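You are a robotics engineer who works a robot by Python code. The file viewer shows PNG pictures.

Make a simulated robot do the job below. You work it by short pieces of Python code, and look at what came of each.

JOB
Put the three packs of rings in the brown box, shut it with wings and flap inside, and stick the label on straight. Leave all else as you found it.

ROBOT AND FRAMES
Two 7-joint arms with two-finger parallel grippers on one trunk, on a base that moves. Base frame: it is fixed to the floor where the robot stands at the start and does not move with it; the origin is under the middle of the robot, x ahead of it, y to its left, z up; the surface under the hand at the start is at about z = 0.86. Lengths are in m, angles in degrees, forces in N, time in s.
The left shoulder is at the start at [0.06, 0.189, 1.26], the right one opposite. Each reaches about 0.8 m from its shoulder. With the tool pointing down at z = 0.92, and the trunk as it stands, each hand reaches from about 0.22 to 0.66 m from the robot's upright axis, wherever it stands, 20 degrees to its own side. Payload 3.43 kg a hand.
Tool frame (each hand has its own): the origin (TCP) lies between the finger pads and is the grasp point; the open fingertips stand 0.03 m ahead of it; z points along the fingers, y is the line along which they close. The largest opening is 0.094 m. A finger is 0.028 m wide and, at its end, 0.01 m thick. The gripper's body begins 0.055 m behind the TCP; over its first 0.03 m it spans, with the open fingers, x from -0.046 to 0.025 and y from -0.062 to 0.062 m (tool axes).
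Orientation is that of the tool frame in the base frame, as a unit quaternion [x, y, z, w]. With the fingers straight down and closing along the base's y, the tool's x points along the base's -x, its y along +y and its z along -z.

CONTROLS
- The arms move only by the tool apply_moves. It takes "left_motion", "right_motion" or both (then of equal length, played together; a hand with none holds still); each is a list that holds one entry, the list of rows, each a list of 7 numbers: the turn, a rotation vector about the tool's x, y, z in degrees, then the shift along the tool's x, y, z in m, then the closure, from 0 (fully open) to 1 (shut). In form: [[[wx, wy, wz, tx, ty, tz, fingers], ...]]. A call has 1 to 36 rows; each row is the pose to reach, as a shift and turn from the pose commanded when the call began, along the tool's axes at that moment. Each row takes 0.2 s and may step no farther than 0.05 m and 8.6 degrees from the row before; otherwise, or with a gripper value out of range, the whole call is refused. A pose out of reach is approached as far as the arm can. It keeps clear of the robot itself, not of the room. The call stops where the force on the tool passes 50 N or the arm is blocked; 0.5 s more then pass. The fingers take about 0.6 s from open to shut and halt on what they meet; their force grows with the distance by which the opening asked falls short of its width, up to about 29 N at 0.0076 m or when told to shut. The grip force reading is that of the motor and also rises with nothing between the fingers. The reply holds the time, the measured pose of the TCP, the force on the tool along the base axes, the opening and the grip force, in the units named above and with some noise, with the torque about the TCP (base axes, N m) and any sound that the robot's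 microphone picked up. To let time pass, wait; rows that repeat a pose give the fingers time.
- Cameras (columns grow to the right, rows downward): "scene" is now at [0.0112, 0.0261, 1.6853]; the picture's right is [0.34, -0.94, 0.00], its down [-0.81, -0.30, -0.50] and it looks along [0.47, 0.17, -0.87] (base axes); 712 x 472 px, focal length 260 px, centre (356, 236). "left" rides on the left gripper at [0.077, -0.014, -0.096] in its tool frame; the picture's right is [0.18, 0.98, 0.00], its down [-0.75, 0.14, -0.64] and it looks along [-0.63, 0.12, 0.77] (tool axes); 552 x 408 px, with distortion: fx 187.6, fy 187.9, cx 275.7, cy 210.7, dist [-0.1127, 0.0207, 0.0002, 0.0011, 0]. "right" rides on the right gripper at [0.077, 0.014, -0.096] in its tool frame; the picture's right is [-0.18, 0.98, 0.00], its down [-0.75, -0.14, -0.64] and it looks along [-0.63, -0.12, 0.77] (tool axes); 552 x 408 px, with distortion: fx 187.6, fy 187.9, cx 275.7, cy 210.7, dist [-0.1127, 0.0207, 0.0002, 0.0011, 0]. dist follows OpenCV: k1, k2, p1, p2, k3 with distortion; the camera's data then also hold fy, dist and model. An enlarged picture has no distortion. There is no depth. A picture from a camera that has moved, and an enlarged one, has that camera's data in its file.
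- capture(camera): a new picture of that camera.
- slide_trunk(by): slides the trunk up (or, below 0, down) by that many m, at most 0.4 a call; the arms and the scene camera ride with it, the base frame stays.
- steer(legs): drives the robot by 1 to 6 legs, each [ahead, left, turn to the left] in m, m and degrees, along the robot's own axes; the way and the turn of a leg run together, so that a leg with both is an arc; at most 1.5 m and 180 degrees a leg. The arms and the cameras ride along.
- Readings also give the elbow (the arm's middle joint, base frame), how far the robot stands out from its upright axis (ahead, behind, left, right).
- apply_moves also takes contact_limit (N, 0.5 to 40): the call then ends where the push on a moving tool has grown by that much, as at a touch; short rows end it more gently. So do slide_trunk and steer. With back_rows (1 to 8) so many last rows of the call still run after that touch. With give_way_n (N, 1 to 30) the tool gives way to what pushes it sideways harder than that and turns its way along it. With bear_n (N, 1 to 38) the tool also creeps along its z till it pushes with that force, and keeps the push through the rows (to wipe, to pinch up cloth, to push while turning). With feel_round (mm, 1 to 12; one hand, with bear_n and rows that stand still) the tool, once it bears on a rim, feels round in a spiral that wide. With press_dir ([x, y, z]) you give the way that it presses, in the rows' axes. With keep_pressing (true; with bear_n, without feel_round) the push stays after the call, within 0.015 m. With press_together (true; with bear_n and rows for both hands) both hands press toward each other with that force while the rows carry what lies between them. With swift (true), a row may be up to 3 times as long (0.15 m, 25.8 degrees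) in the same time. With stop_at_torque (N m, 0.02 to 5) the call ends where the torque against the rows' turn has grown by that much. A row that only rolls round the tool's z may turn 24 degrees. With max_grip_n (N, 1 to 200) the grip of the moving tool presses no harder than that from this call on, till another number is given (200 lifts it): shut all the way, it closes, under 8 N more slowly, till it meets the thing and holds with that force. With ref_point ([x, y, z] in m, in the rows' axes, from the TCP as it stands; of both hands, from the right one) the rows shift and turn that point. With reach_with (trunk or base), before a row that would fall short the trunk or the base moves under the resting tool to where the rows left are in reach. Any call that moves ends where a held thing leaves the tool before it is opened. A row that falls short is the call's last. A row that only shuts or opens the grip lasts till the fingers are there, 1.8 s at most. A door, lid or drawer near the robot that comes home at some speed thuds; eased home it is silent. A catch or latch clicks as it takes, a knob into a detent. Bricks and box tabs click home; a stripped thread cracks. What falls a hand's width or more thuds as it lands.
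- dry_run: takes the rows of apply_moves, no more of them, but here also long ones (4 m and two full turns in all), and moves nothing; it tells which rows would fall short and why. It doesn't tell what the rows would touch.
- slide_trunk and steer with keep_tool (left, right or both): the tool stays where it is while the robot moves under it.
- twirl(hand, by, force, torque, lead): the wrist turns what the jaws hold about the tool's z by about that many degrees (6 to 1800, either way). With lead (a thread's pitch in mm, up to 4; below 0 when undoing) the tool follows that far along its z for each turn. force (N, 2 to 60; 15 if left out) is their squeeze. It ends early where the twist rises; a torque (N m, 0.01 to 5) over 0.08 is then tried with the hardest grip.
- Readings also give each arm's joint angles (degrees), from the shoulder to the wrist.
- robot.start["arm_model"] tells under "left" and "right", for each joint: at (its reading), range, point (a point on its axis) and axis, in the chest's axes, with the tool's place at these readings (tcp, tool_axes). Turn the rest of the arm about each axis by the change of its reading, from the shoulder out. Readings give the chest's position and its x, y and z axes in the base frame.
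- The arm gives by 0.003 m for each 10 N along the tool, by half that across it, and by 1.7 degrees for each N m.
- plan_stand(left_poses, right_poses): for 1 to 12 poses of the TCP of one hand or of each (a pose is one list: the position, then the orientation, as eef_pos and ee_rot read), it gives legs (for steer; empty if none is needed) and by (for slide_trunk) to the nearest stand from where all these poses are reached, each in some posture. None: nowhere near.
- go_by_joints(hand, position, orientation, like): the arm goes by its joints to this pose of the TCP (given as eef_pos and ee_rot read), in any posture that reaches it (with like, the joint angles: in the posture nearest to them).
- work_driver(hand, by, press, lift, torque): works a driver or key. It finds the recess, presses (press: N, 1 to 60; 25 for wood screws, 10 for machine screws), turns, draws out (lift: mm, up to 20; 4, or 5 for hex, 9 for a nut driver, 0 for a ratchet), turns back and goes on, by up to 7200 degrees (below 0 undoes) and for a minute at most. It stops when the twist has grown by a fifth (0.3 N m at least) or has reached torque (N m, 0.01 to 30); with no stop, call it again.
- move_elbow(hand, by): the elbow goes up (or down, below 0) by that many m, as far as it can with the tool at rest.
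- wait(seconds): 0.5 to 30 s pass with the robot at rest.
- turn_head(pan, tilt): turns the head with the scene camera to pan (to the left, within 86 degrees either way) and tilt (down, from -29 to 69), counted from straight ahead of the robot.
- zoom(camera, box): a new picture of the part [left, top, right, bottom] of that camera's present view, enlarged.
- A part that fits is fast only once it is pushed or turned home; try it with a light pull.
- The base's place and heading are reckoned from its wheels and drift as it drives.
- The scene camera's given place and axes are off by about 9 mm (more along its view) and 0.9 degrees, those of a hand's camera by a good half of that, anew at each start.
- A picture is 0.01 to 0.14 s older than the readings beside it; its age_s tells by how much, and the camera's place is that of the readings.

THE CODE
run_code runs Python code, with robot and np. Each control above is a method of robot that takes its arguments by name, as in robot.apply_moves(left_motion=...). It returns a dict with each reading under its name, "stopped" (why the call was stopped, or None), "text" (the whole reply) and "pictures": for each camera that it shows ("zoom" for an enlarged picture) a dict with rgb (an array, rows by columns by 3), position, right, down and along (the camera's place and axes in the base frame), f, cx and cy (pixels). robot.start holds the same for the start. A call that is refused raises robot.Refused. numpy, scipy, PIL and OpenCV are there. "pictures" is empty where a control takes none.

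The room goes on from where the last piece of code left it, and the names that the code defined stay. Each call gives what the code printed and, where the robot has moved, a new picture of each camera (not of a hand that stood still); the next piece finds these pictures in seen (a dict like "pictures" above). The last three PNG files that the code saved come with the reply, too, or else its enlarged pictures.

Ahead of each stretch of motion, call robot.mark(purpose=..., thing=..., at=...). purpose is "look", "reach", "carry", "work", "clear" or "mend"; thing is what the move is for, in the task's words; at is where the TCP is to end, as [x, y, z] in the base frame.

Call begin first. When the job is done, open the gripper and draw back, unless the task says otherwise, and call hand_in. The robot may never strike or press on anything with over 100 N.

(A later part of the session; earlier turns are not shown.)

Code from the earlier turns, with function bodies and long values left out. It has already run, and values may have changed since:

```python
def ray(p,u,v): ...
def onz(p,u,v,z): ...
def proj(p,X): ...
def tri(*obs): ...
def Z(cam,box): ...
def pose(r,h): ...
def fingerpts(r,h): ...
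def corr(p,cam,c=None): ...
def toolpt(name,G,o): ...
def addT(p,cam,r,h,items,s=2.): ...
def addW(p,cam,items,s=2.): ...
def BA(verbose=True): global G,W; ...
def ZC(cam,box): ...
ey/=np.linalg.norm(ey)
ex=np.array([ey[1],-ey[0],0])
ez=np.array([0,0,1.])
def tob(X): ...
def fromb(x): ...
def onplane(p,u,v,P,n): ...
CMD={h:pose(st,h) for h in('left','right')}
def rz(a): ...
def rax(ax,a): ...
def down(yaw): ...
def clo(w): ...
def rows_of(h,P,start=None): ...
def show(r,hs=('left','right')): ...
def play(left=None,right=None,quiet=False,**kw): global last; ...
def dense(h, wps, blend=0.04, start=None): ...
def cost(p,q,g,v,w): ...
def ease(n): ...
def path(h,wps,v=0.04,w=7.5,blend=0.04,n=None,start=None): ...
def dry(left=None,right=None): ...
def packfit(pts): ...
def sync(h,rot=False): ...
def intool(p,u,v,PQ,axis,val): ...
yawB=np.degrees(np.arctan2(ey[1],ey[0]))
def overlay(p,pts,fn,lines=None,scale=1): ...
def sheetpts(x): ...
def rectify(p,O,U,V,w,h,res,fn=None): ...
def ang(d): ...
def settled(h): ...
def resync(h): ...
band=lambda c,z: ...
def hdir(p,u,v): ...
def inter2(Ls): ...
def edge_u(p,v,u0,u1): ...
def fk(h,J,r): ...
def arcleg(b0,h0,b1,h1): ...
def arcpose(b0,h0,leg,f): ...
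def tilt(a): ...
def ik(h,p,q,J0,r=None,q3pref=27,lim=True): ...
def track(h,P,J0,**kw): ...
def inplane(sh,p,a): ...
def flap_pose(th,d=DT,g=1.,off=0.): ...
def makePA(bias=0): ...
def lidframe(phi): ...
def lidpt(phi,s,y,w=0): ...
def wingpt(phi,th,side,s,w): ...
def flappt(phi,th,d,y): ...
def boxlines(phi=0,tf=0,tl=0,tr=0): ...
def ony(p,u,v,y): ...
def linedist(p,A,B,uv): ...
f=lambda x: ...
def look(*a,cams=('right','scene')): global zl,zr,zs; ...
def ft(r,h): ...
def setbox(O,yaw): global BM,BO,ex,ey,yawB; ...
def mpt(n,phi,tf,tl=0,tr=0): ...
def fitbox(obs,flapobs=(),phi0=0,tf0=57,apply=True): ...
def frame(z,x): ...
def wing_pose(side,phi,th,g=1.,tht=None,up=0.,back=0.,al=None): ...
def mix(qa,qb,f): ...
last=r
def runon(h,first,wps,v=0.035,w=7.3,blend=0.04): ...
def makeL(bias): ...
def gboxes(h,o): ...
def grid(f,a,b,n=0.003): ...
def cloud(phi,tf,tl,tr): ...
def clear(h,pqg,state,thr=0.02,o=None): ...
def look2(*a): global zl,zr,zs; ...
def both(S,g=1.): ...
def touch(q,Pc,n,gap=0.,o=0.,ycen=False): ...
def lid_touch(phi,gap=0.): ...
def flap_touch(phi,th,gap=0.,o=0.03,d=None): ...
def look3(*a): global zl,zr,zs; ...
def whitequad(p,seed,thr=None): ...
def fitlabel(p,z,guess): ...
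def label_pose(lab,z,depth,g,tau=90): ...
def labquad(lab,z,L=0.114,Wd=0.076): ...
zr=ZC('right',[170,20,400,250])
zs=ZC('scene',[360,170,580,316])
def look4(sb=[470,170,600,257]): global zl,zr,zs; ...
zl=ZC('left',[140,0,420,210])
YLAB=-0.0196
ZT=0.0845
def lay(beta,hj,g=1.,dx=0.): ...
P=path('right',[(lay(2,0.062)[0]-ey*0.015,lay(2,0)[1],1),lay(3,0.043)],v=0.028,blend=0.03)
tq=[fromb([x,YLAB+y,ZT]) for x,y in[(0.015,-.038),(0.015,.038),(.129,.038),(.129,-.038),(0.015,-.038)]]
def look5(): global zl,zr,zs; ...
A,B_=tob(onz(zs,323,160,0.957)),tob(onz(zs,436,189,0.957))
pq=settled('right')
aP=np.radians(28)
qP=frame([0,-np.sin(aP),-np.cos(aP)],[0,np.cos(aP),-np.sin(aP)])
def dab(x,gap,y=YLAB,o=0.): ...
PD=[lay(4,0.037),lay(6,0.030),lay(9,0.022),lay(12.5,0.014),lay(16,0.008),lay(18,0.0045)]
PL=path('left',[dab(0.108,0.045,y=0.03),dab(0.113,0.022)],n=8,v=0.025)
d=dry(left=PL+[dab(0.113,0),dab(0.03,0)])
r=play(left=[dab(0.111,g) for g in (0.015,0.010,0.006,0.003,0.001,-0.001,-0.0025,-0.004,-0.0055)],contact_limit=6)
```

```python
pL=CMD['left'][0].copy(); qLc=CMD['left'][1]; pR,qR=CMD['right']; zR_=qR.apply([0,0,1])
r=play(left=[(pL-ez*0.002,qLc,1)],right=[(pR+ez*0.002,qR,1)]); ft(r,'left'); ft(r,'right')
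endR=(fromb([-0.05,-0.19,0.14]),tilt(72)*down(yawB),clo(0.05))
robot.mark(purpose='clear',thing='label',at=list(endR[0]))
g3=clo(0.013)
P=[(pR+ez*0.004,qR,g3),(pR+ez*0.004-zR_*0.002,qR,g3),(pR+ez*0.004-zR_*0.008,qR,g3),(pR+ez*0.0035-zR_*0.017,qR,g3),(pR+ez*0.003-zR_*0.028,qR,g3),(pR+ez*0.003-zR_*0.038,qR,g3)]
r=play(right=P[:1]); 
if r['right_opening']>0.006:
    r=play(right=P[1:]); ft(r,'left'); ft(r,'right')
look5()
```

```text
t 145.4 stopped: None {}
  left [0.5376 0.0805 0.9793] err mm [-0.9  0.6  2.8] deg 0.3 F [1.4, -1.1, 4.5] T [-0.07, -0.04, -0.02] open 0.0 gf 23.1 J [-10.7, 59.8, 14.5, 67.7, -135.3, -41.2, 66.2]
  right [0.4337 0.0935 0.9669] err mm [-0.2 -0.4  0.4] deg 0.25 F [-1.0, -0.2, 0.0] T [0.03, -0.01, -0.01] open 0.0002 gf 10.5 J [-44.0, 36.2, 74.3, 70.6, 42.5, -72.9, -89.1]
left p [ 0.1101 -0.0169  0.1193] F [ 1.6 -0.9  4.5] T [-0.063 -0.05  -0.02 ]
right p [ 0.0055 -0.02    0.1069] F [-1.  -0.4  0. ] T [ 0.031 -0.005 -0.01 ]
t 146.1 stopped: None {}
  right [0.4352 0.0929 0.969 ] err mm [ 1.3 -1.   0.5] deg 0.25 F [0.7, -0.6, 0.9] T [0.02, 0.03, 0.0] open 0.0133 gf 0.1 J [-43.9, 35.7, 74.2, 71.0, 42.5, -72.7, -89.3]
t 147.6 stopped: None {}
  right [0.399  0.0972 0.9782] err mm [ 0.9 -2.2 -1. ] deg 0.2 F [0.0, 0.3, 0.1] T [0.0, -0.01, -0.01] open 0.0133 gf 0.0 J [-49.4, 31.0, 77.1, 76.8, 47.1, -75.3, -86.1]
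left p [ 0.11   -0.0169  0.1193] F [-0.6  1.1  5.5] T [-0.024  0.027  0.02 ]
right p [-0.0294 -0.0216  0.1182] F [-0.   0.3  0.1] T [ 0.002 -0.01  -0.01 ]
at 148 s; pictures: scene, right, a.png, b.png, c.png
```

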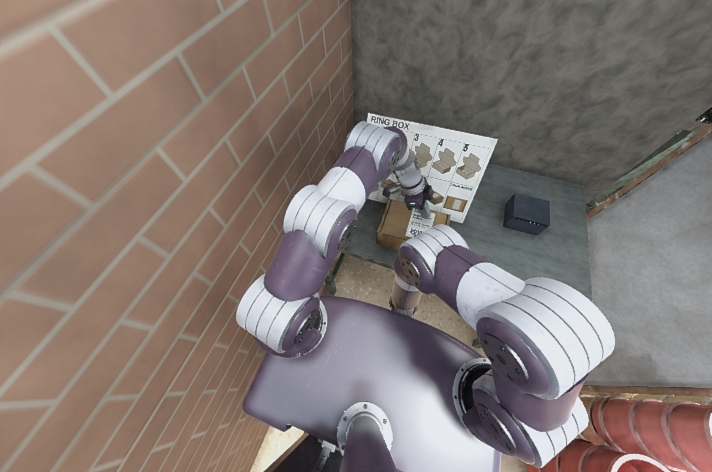

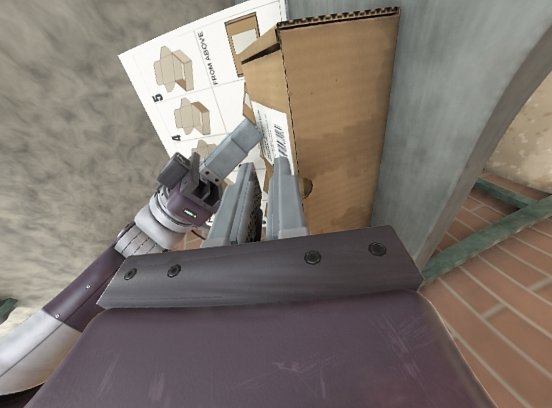

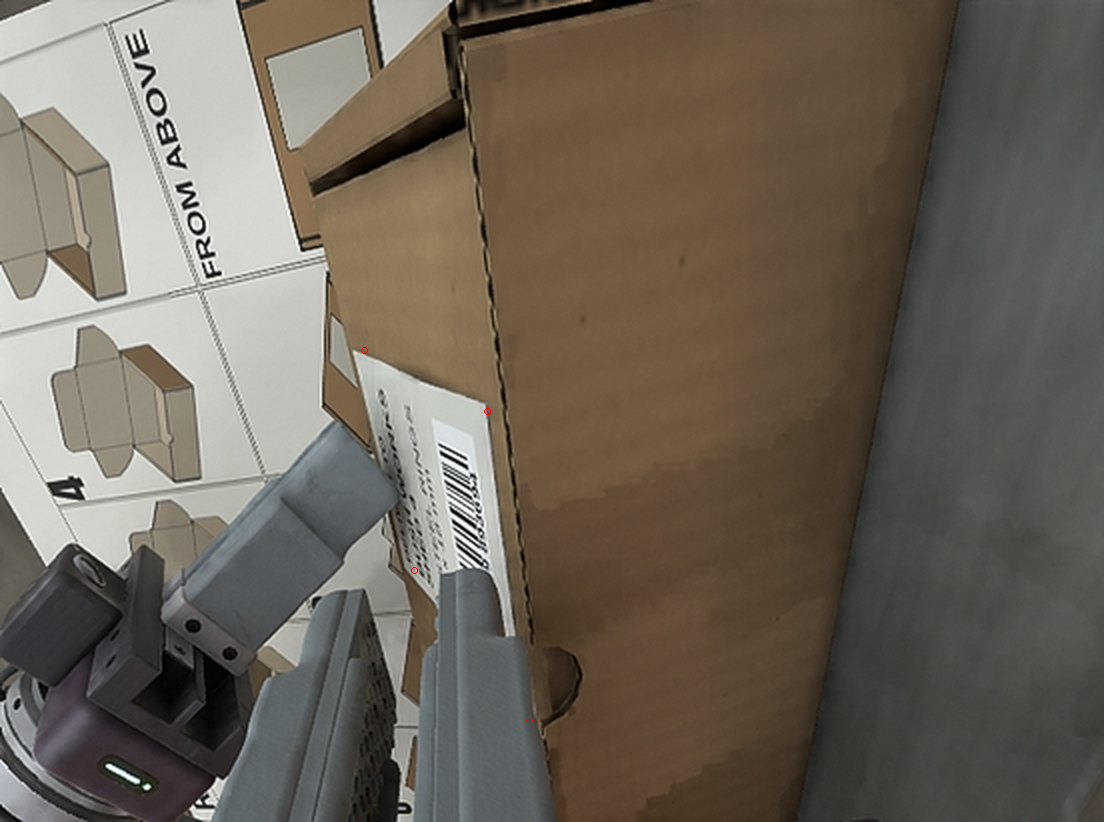

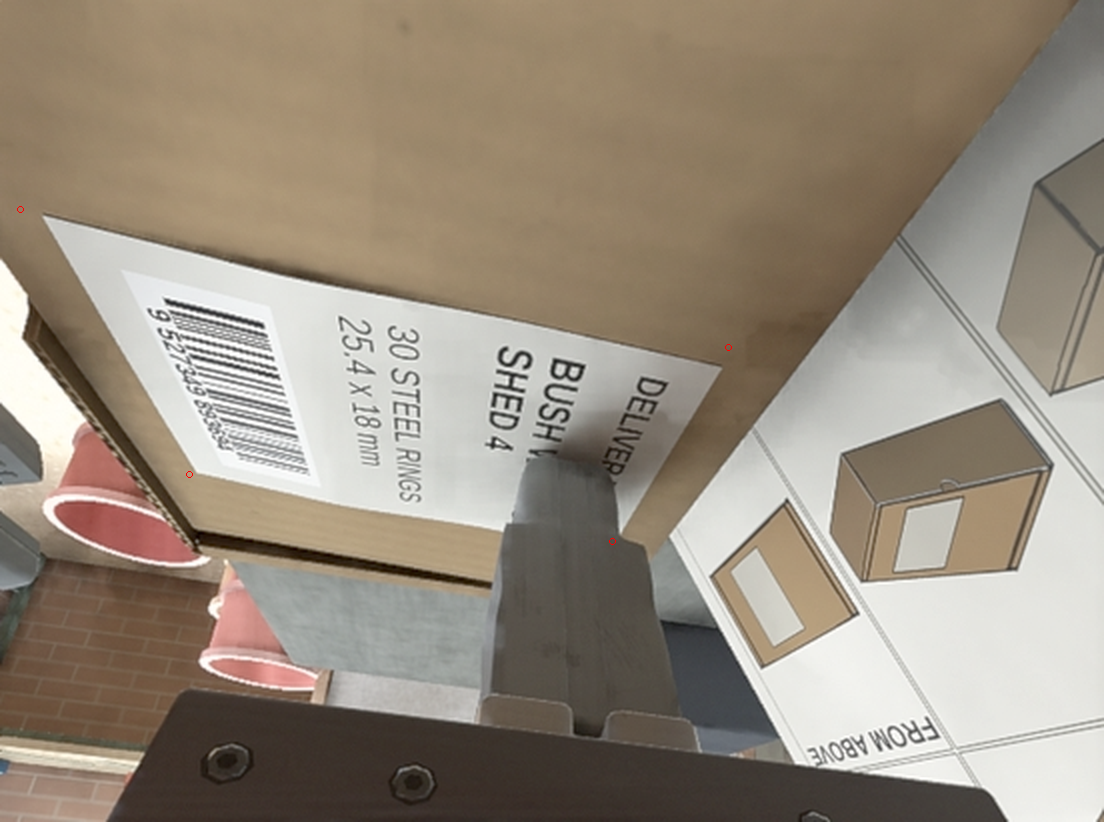

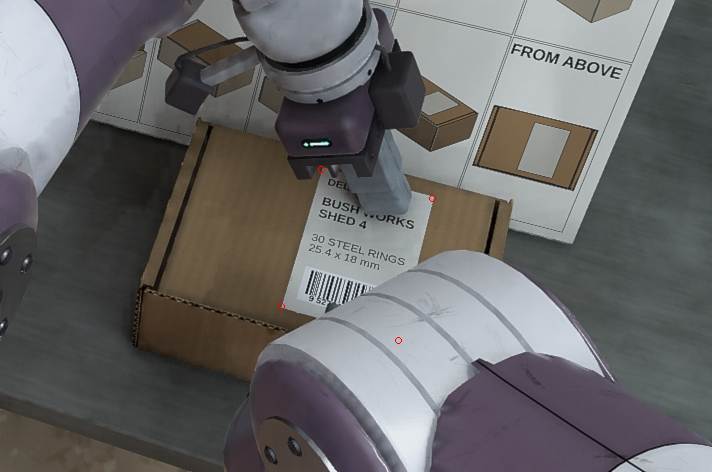

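```python
endR=(fromb([-0.03,-0.23,0.19]),tilt(66)*down(yawB),0)
CMD['left']=(np.array(last['left_eef_pos'])-ez*0.002,CMD['left'][1])
robot.mark(purpose='clear',thing='label',at=list(endR[0]))
P=path('right',[(fromb([-0.042,-0.06,0.135]),qR,clo(.03)),endR],v=0.04); dry(right=P)
r=play(right=P)
def press(x,lim=7,low=-0.008):
    robot.mark(purpose='work',thing='label',at=list(dab(x,0)[0]))
    p=CMD['left'][0]; t=dab(x,0.006)
    P=[(p+ez*0.008,qP,1),((p+t[0])/2+ez*0.009,qP,1),(t[0]+ez*0.003,qP,1)]
    play(left=P,quiet=True)
    r=play(left=[dab(x,g) for g in np.r_[0.005,np.arange(0.0025,low-1e-6,-0.0015)]],contact_limit=lim); ft(r,'left'); print('gap',pose(r,'left')[0][2]-dab(x,0)[0][2])
press(0.070)
look5()
```

```text
every row is in reach
t 150.2 stopped: None {}
  right [ 0.3648 -0.1091  1.0496] err mm [-1.6 -0.5 -0.4] deg 0.33 F [-0.5, 0.0, -0.1] T [0.02, 0.0, 0.0] open 0.0937 gf 0.1 J [11.0, 5.8, 77.0, 107.2, -11.5, -76.2, -92.2]
t 153.1 stopped: stopped in row 7 (left hand): the force on the tool changed by as much as was asked; the commanded pose now lies on the row's line, as far along as the tool got {}
  left [0.4989 0.0853 0.9771] err mm [0. 0. 0.] deg 0.0 F [-0.2, 0.0, 0.2] T [0.01, 0.02, -0.01] open 0.0 gf 22.3 J [-12.0, 51.7, 20.7, 77.2, -127.7, -35.0, 58.5]
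left p [ 0.0712 -0.0181  0.1171] F [-0.2 -0.   0.2] T [ 0.007  0.021 -0.01 ]
gap -0.00019614538691259398
at 153 s; pictures: scene, right, left, a.png, b.png, c.png
```

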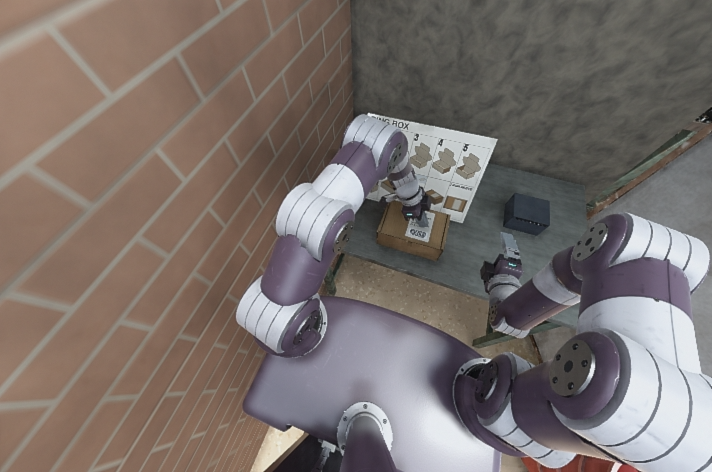

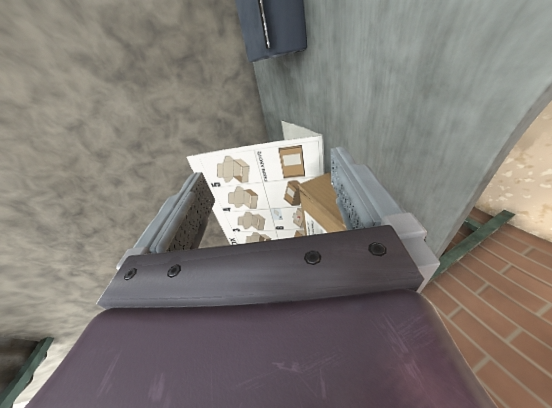

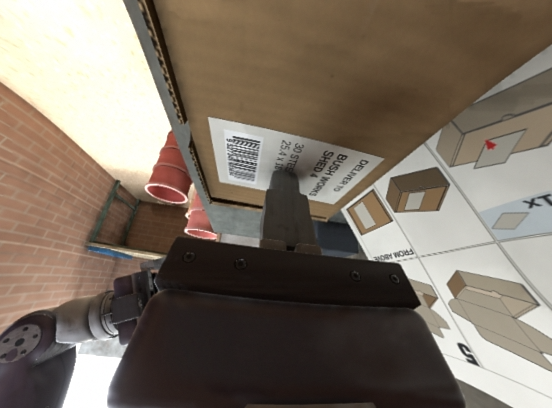

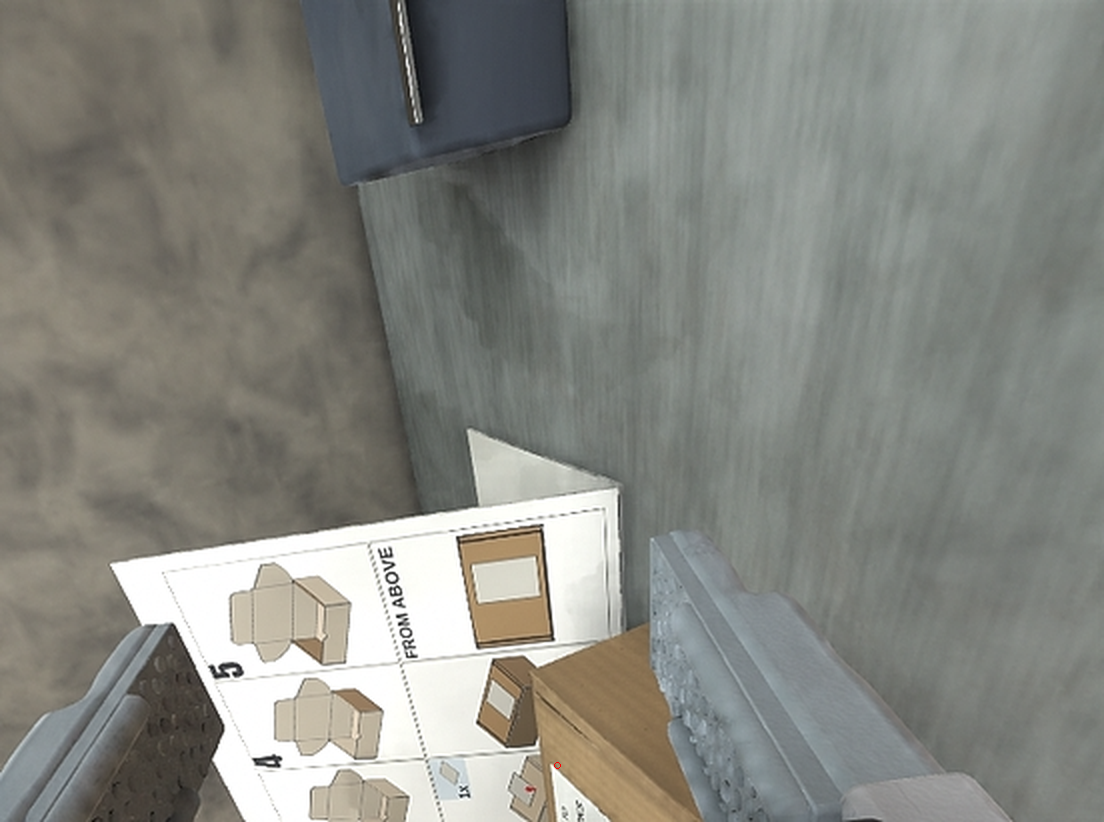

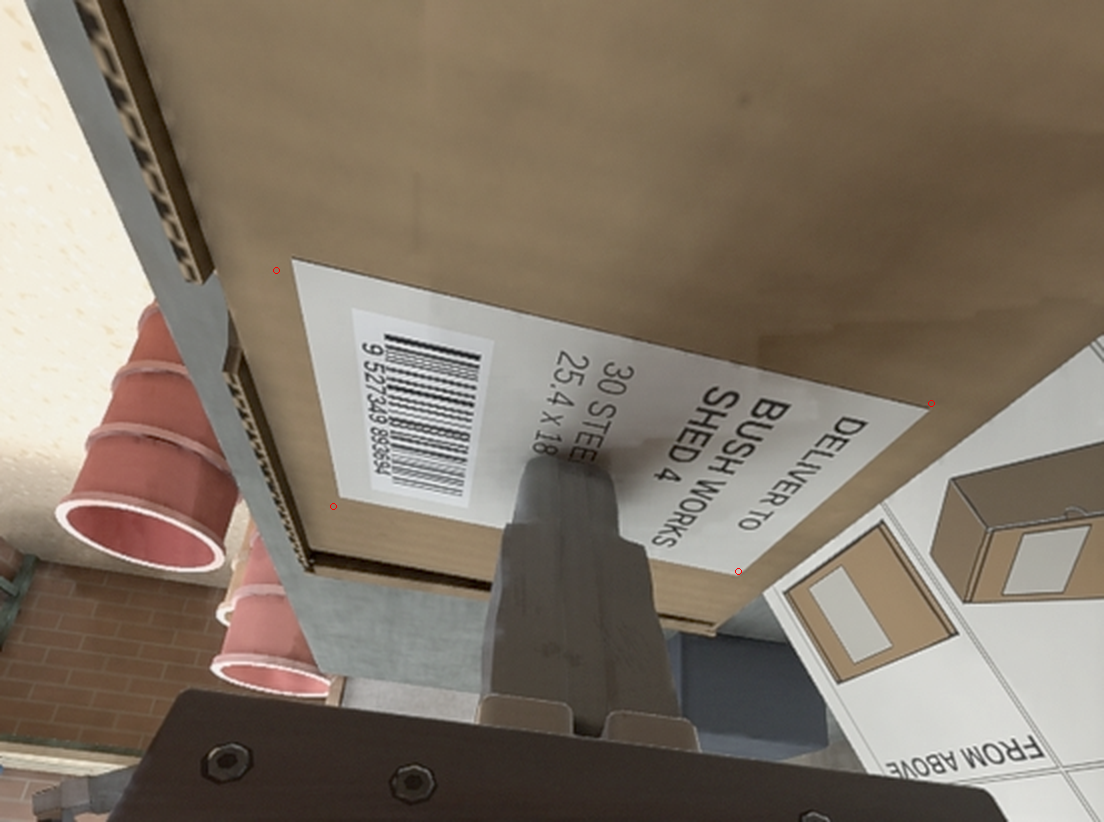

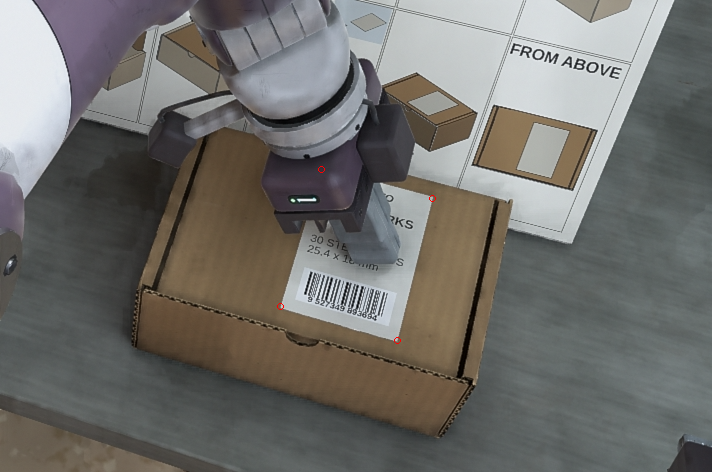

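```python
press(0.035,lim=7,low=-0.0095)
print(last['stopped'])
endL=(fromb([0.0,0.19,0.235]),tilt(12)*qP,0)
robot.mark(purpose='clear',thing='label',at=list(endL[0]))
P=path('left',[(CMD['left'][0]+ez*0.05,qP,clo(0.02)),endL],v=0.038,blend=0.03); d=dry(left=P)
if d['text'].startswith('every'): r=play(left=P)
zs=ZC('scene',[362,190,468,265]); zl=ZC('left',[150,40,430,250]); zl['rgb']=255*(np.array(zl['rgb'])/255)**0.7
overlay(zs,[],'a.png'); overlay(zl,[],'b.png',None,2)
im=rectify(zs,fromb([0.16,0.125,0.083]),-ey,-ex,0.25,0.18,0.0003,'c.png')
x=fitlabel(zs,0.9435,np.array([tq[0],tq[1],tq[2],tq[3]])); print(x,tob([x[0],x[1],0.9435]),x[2]-(yawB-90))
```

```text
t 156.2 stopped: stopped in row 8 (left hand): the force on the tool changed by as much as was asked; the commanded pose now lies on the row's line, as far along as the tool got {}
  left [0.4635 0.0889 0.976 ] err mm [0. 0. 0.] deg 0.0 F [0.6, 0.5, 1.0] T [0.01, 0.02, -0.01] open 0.0 gf 22.5 J [-13.3, 45.5, 26.3, 83.6, -120.0, -31.5, 50.2]
left p [ 0.0356 -0.0199  0.116 ] F [0.5 0.6 1. ] T [ 0.007  0.021 -0.01 ]
gap -0.0012961453869125839
stopped in row 8 (left hand): the force on the tool changed by as much as was asked; the commanded pose now lies on the row's line, as far along as the tool got
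every row is in reach
t 158.4 stopped: None {}
  left [0.4605 0.3028 1.0958] err mm [-0.   1.   0.8] deg 0.54 F [-0.8, -0.3, -1.1] T [0.02, -0.04, 0.0] open 0.0942 gf 0.1 J [18.8, 18.3, 29.2, 104.2, -126.6, -39.4, 24.0]
[ 0.5008  0.0837 -9.109   0.1165  0.0758] [ 0.0733 -0.0193  0.0835] -0.27520330071463306
at 158 s; pictures: scene, left, a.png, b.png, c.png
```

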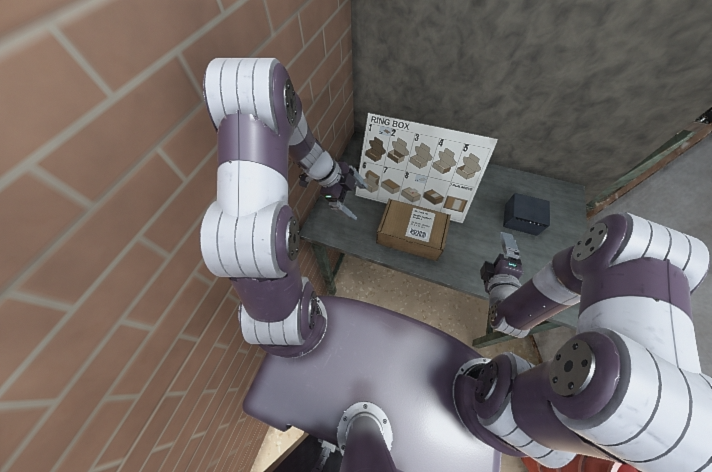

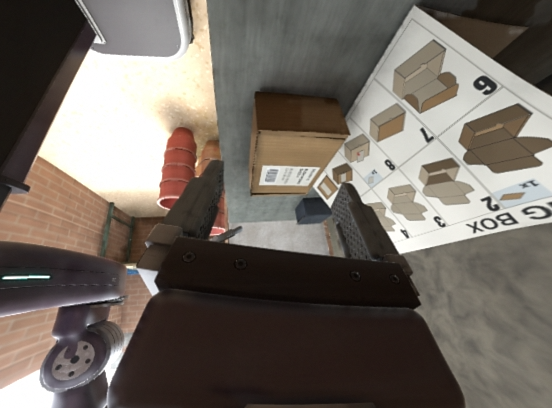

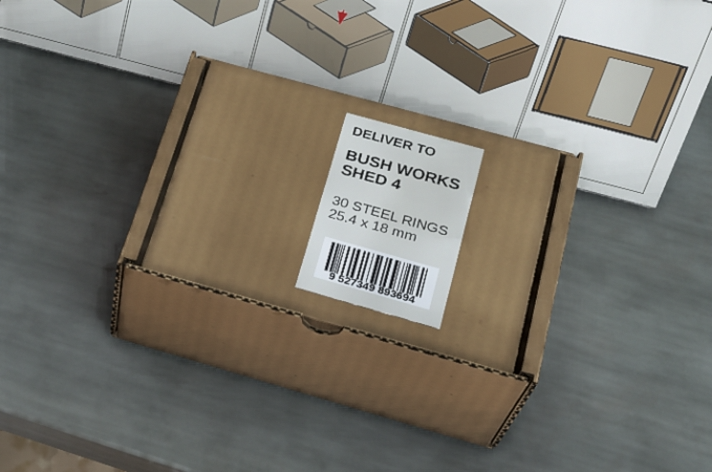

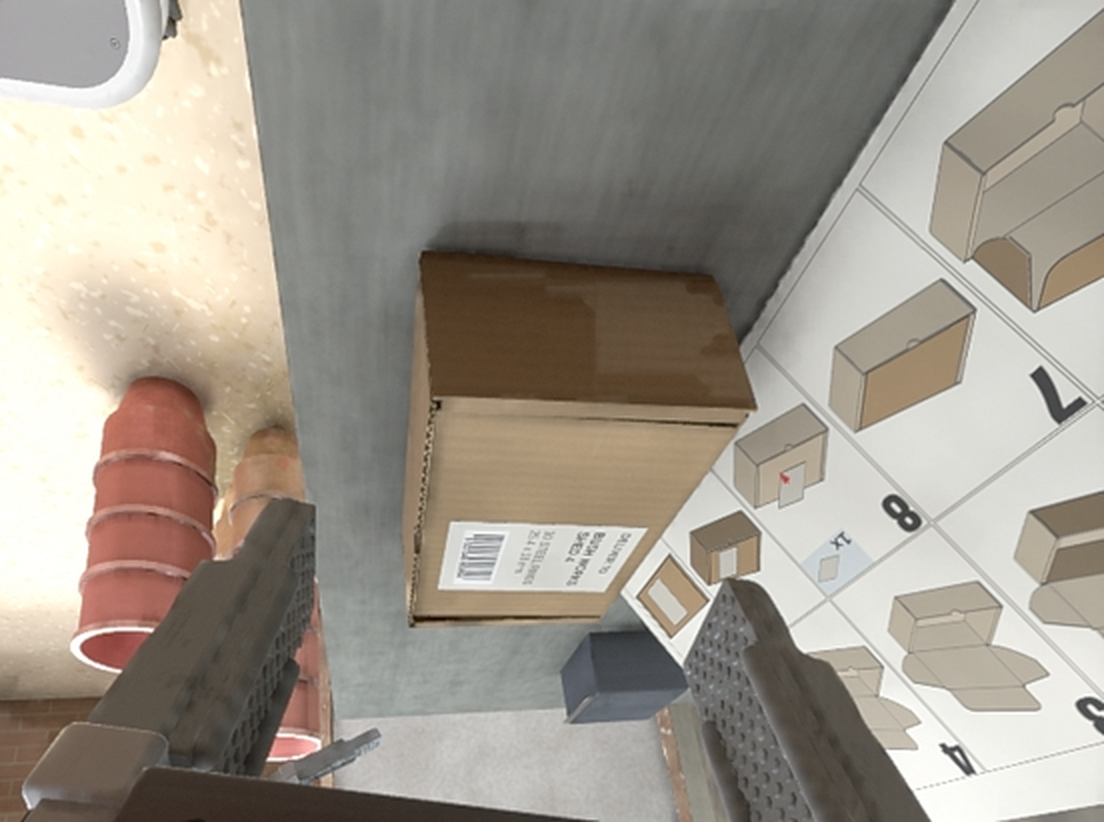

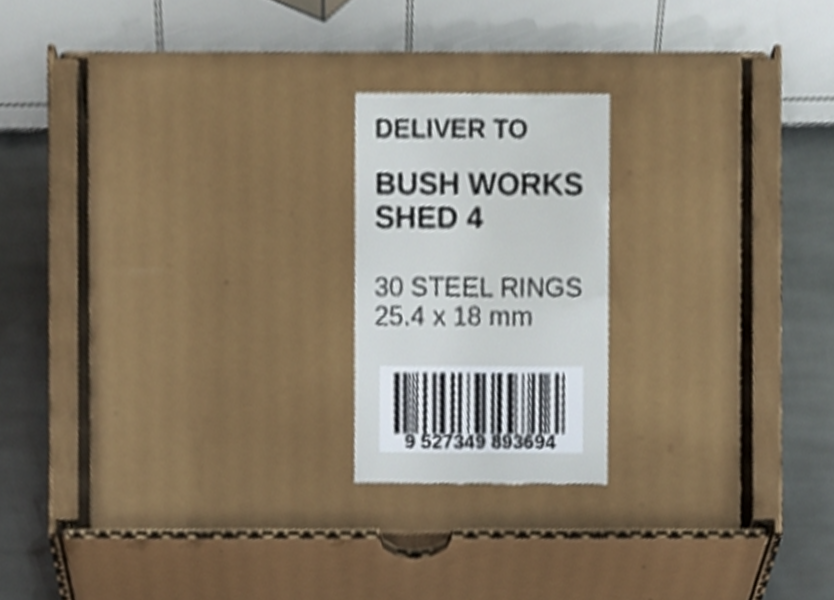

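```python
r=robot.wait(seconds=3); last=r; show(r)
zs=ZC('scene',[330,100,600,280]); zl=ZC('left',[215,85,385,212])
```

```text
t 161.4 stopped: None {}
  left [0.4605 0.3026 1.0957] err mm [-0.   0.8  0.7] deg 0.35 F [-0.1, 0.4, 0.1] T [-0.01, 0.0, -0.05] open 0.0942 gf 0.0 J [18.7, 18.3, 29.1, 104.2, -126.7, -39.3, 24.2]
  right [ 0.3668 -0.1095  1.0498] err mm [ 0.4 -0.9 -0.2] deg 0.39 F [0.2, 0.4, 0.7] T [-0.02, 0.02, 0.0] open 0.0937 gf 0.1 J [11.0, 5.8, 77.0, 107.1, -11.5, -76.2, -92.2]
at 161 s; pictures: scene, 322_zoom.png, 323_zoom.png
```

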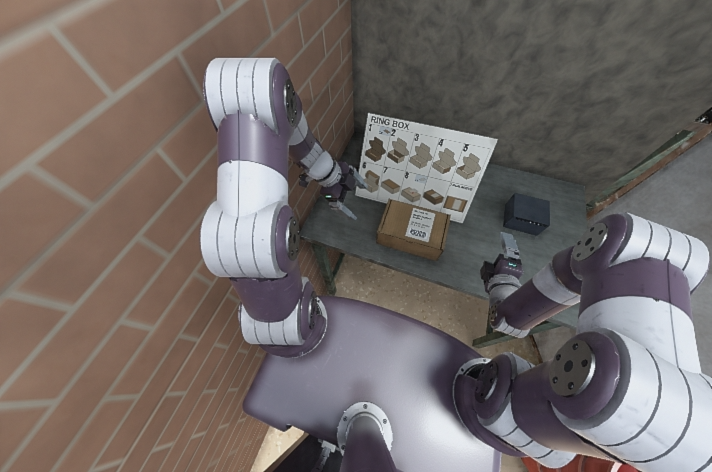

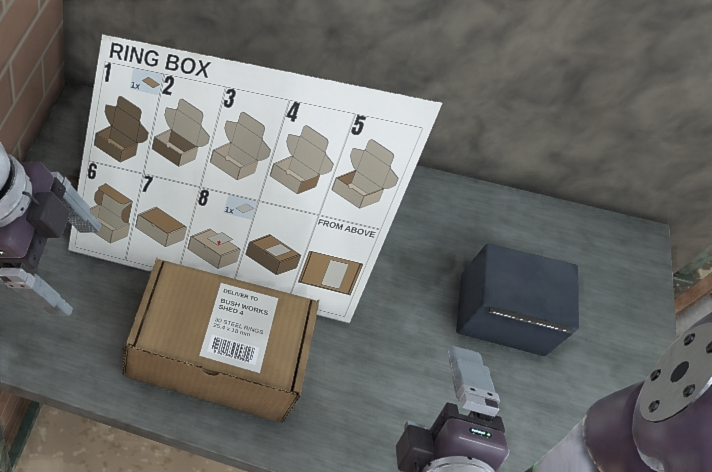

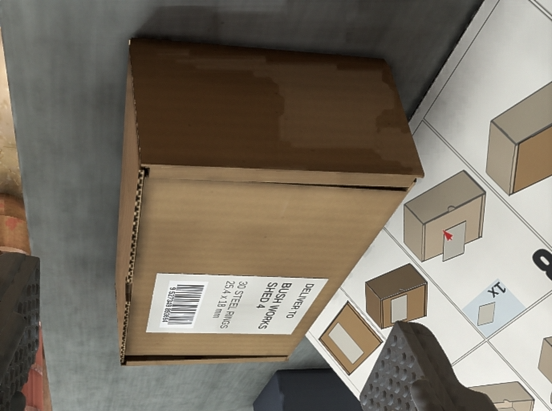

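Request:
hand_in()

```text
Handed in.
```

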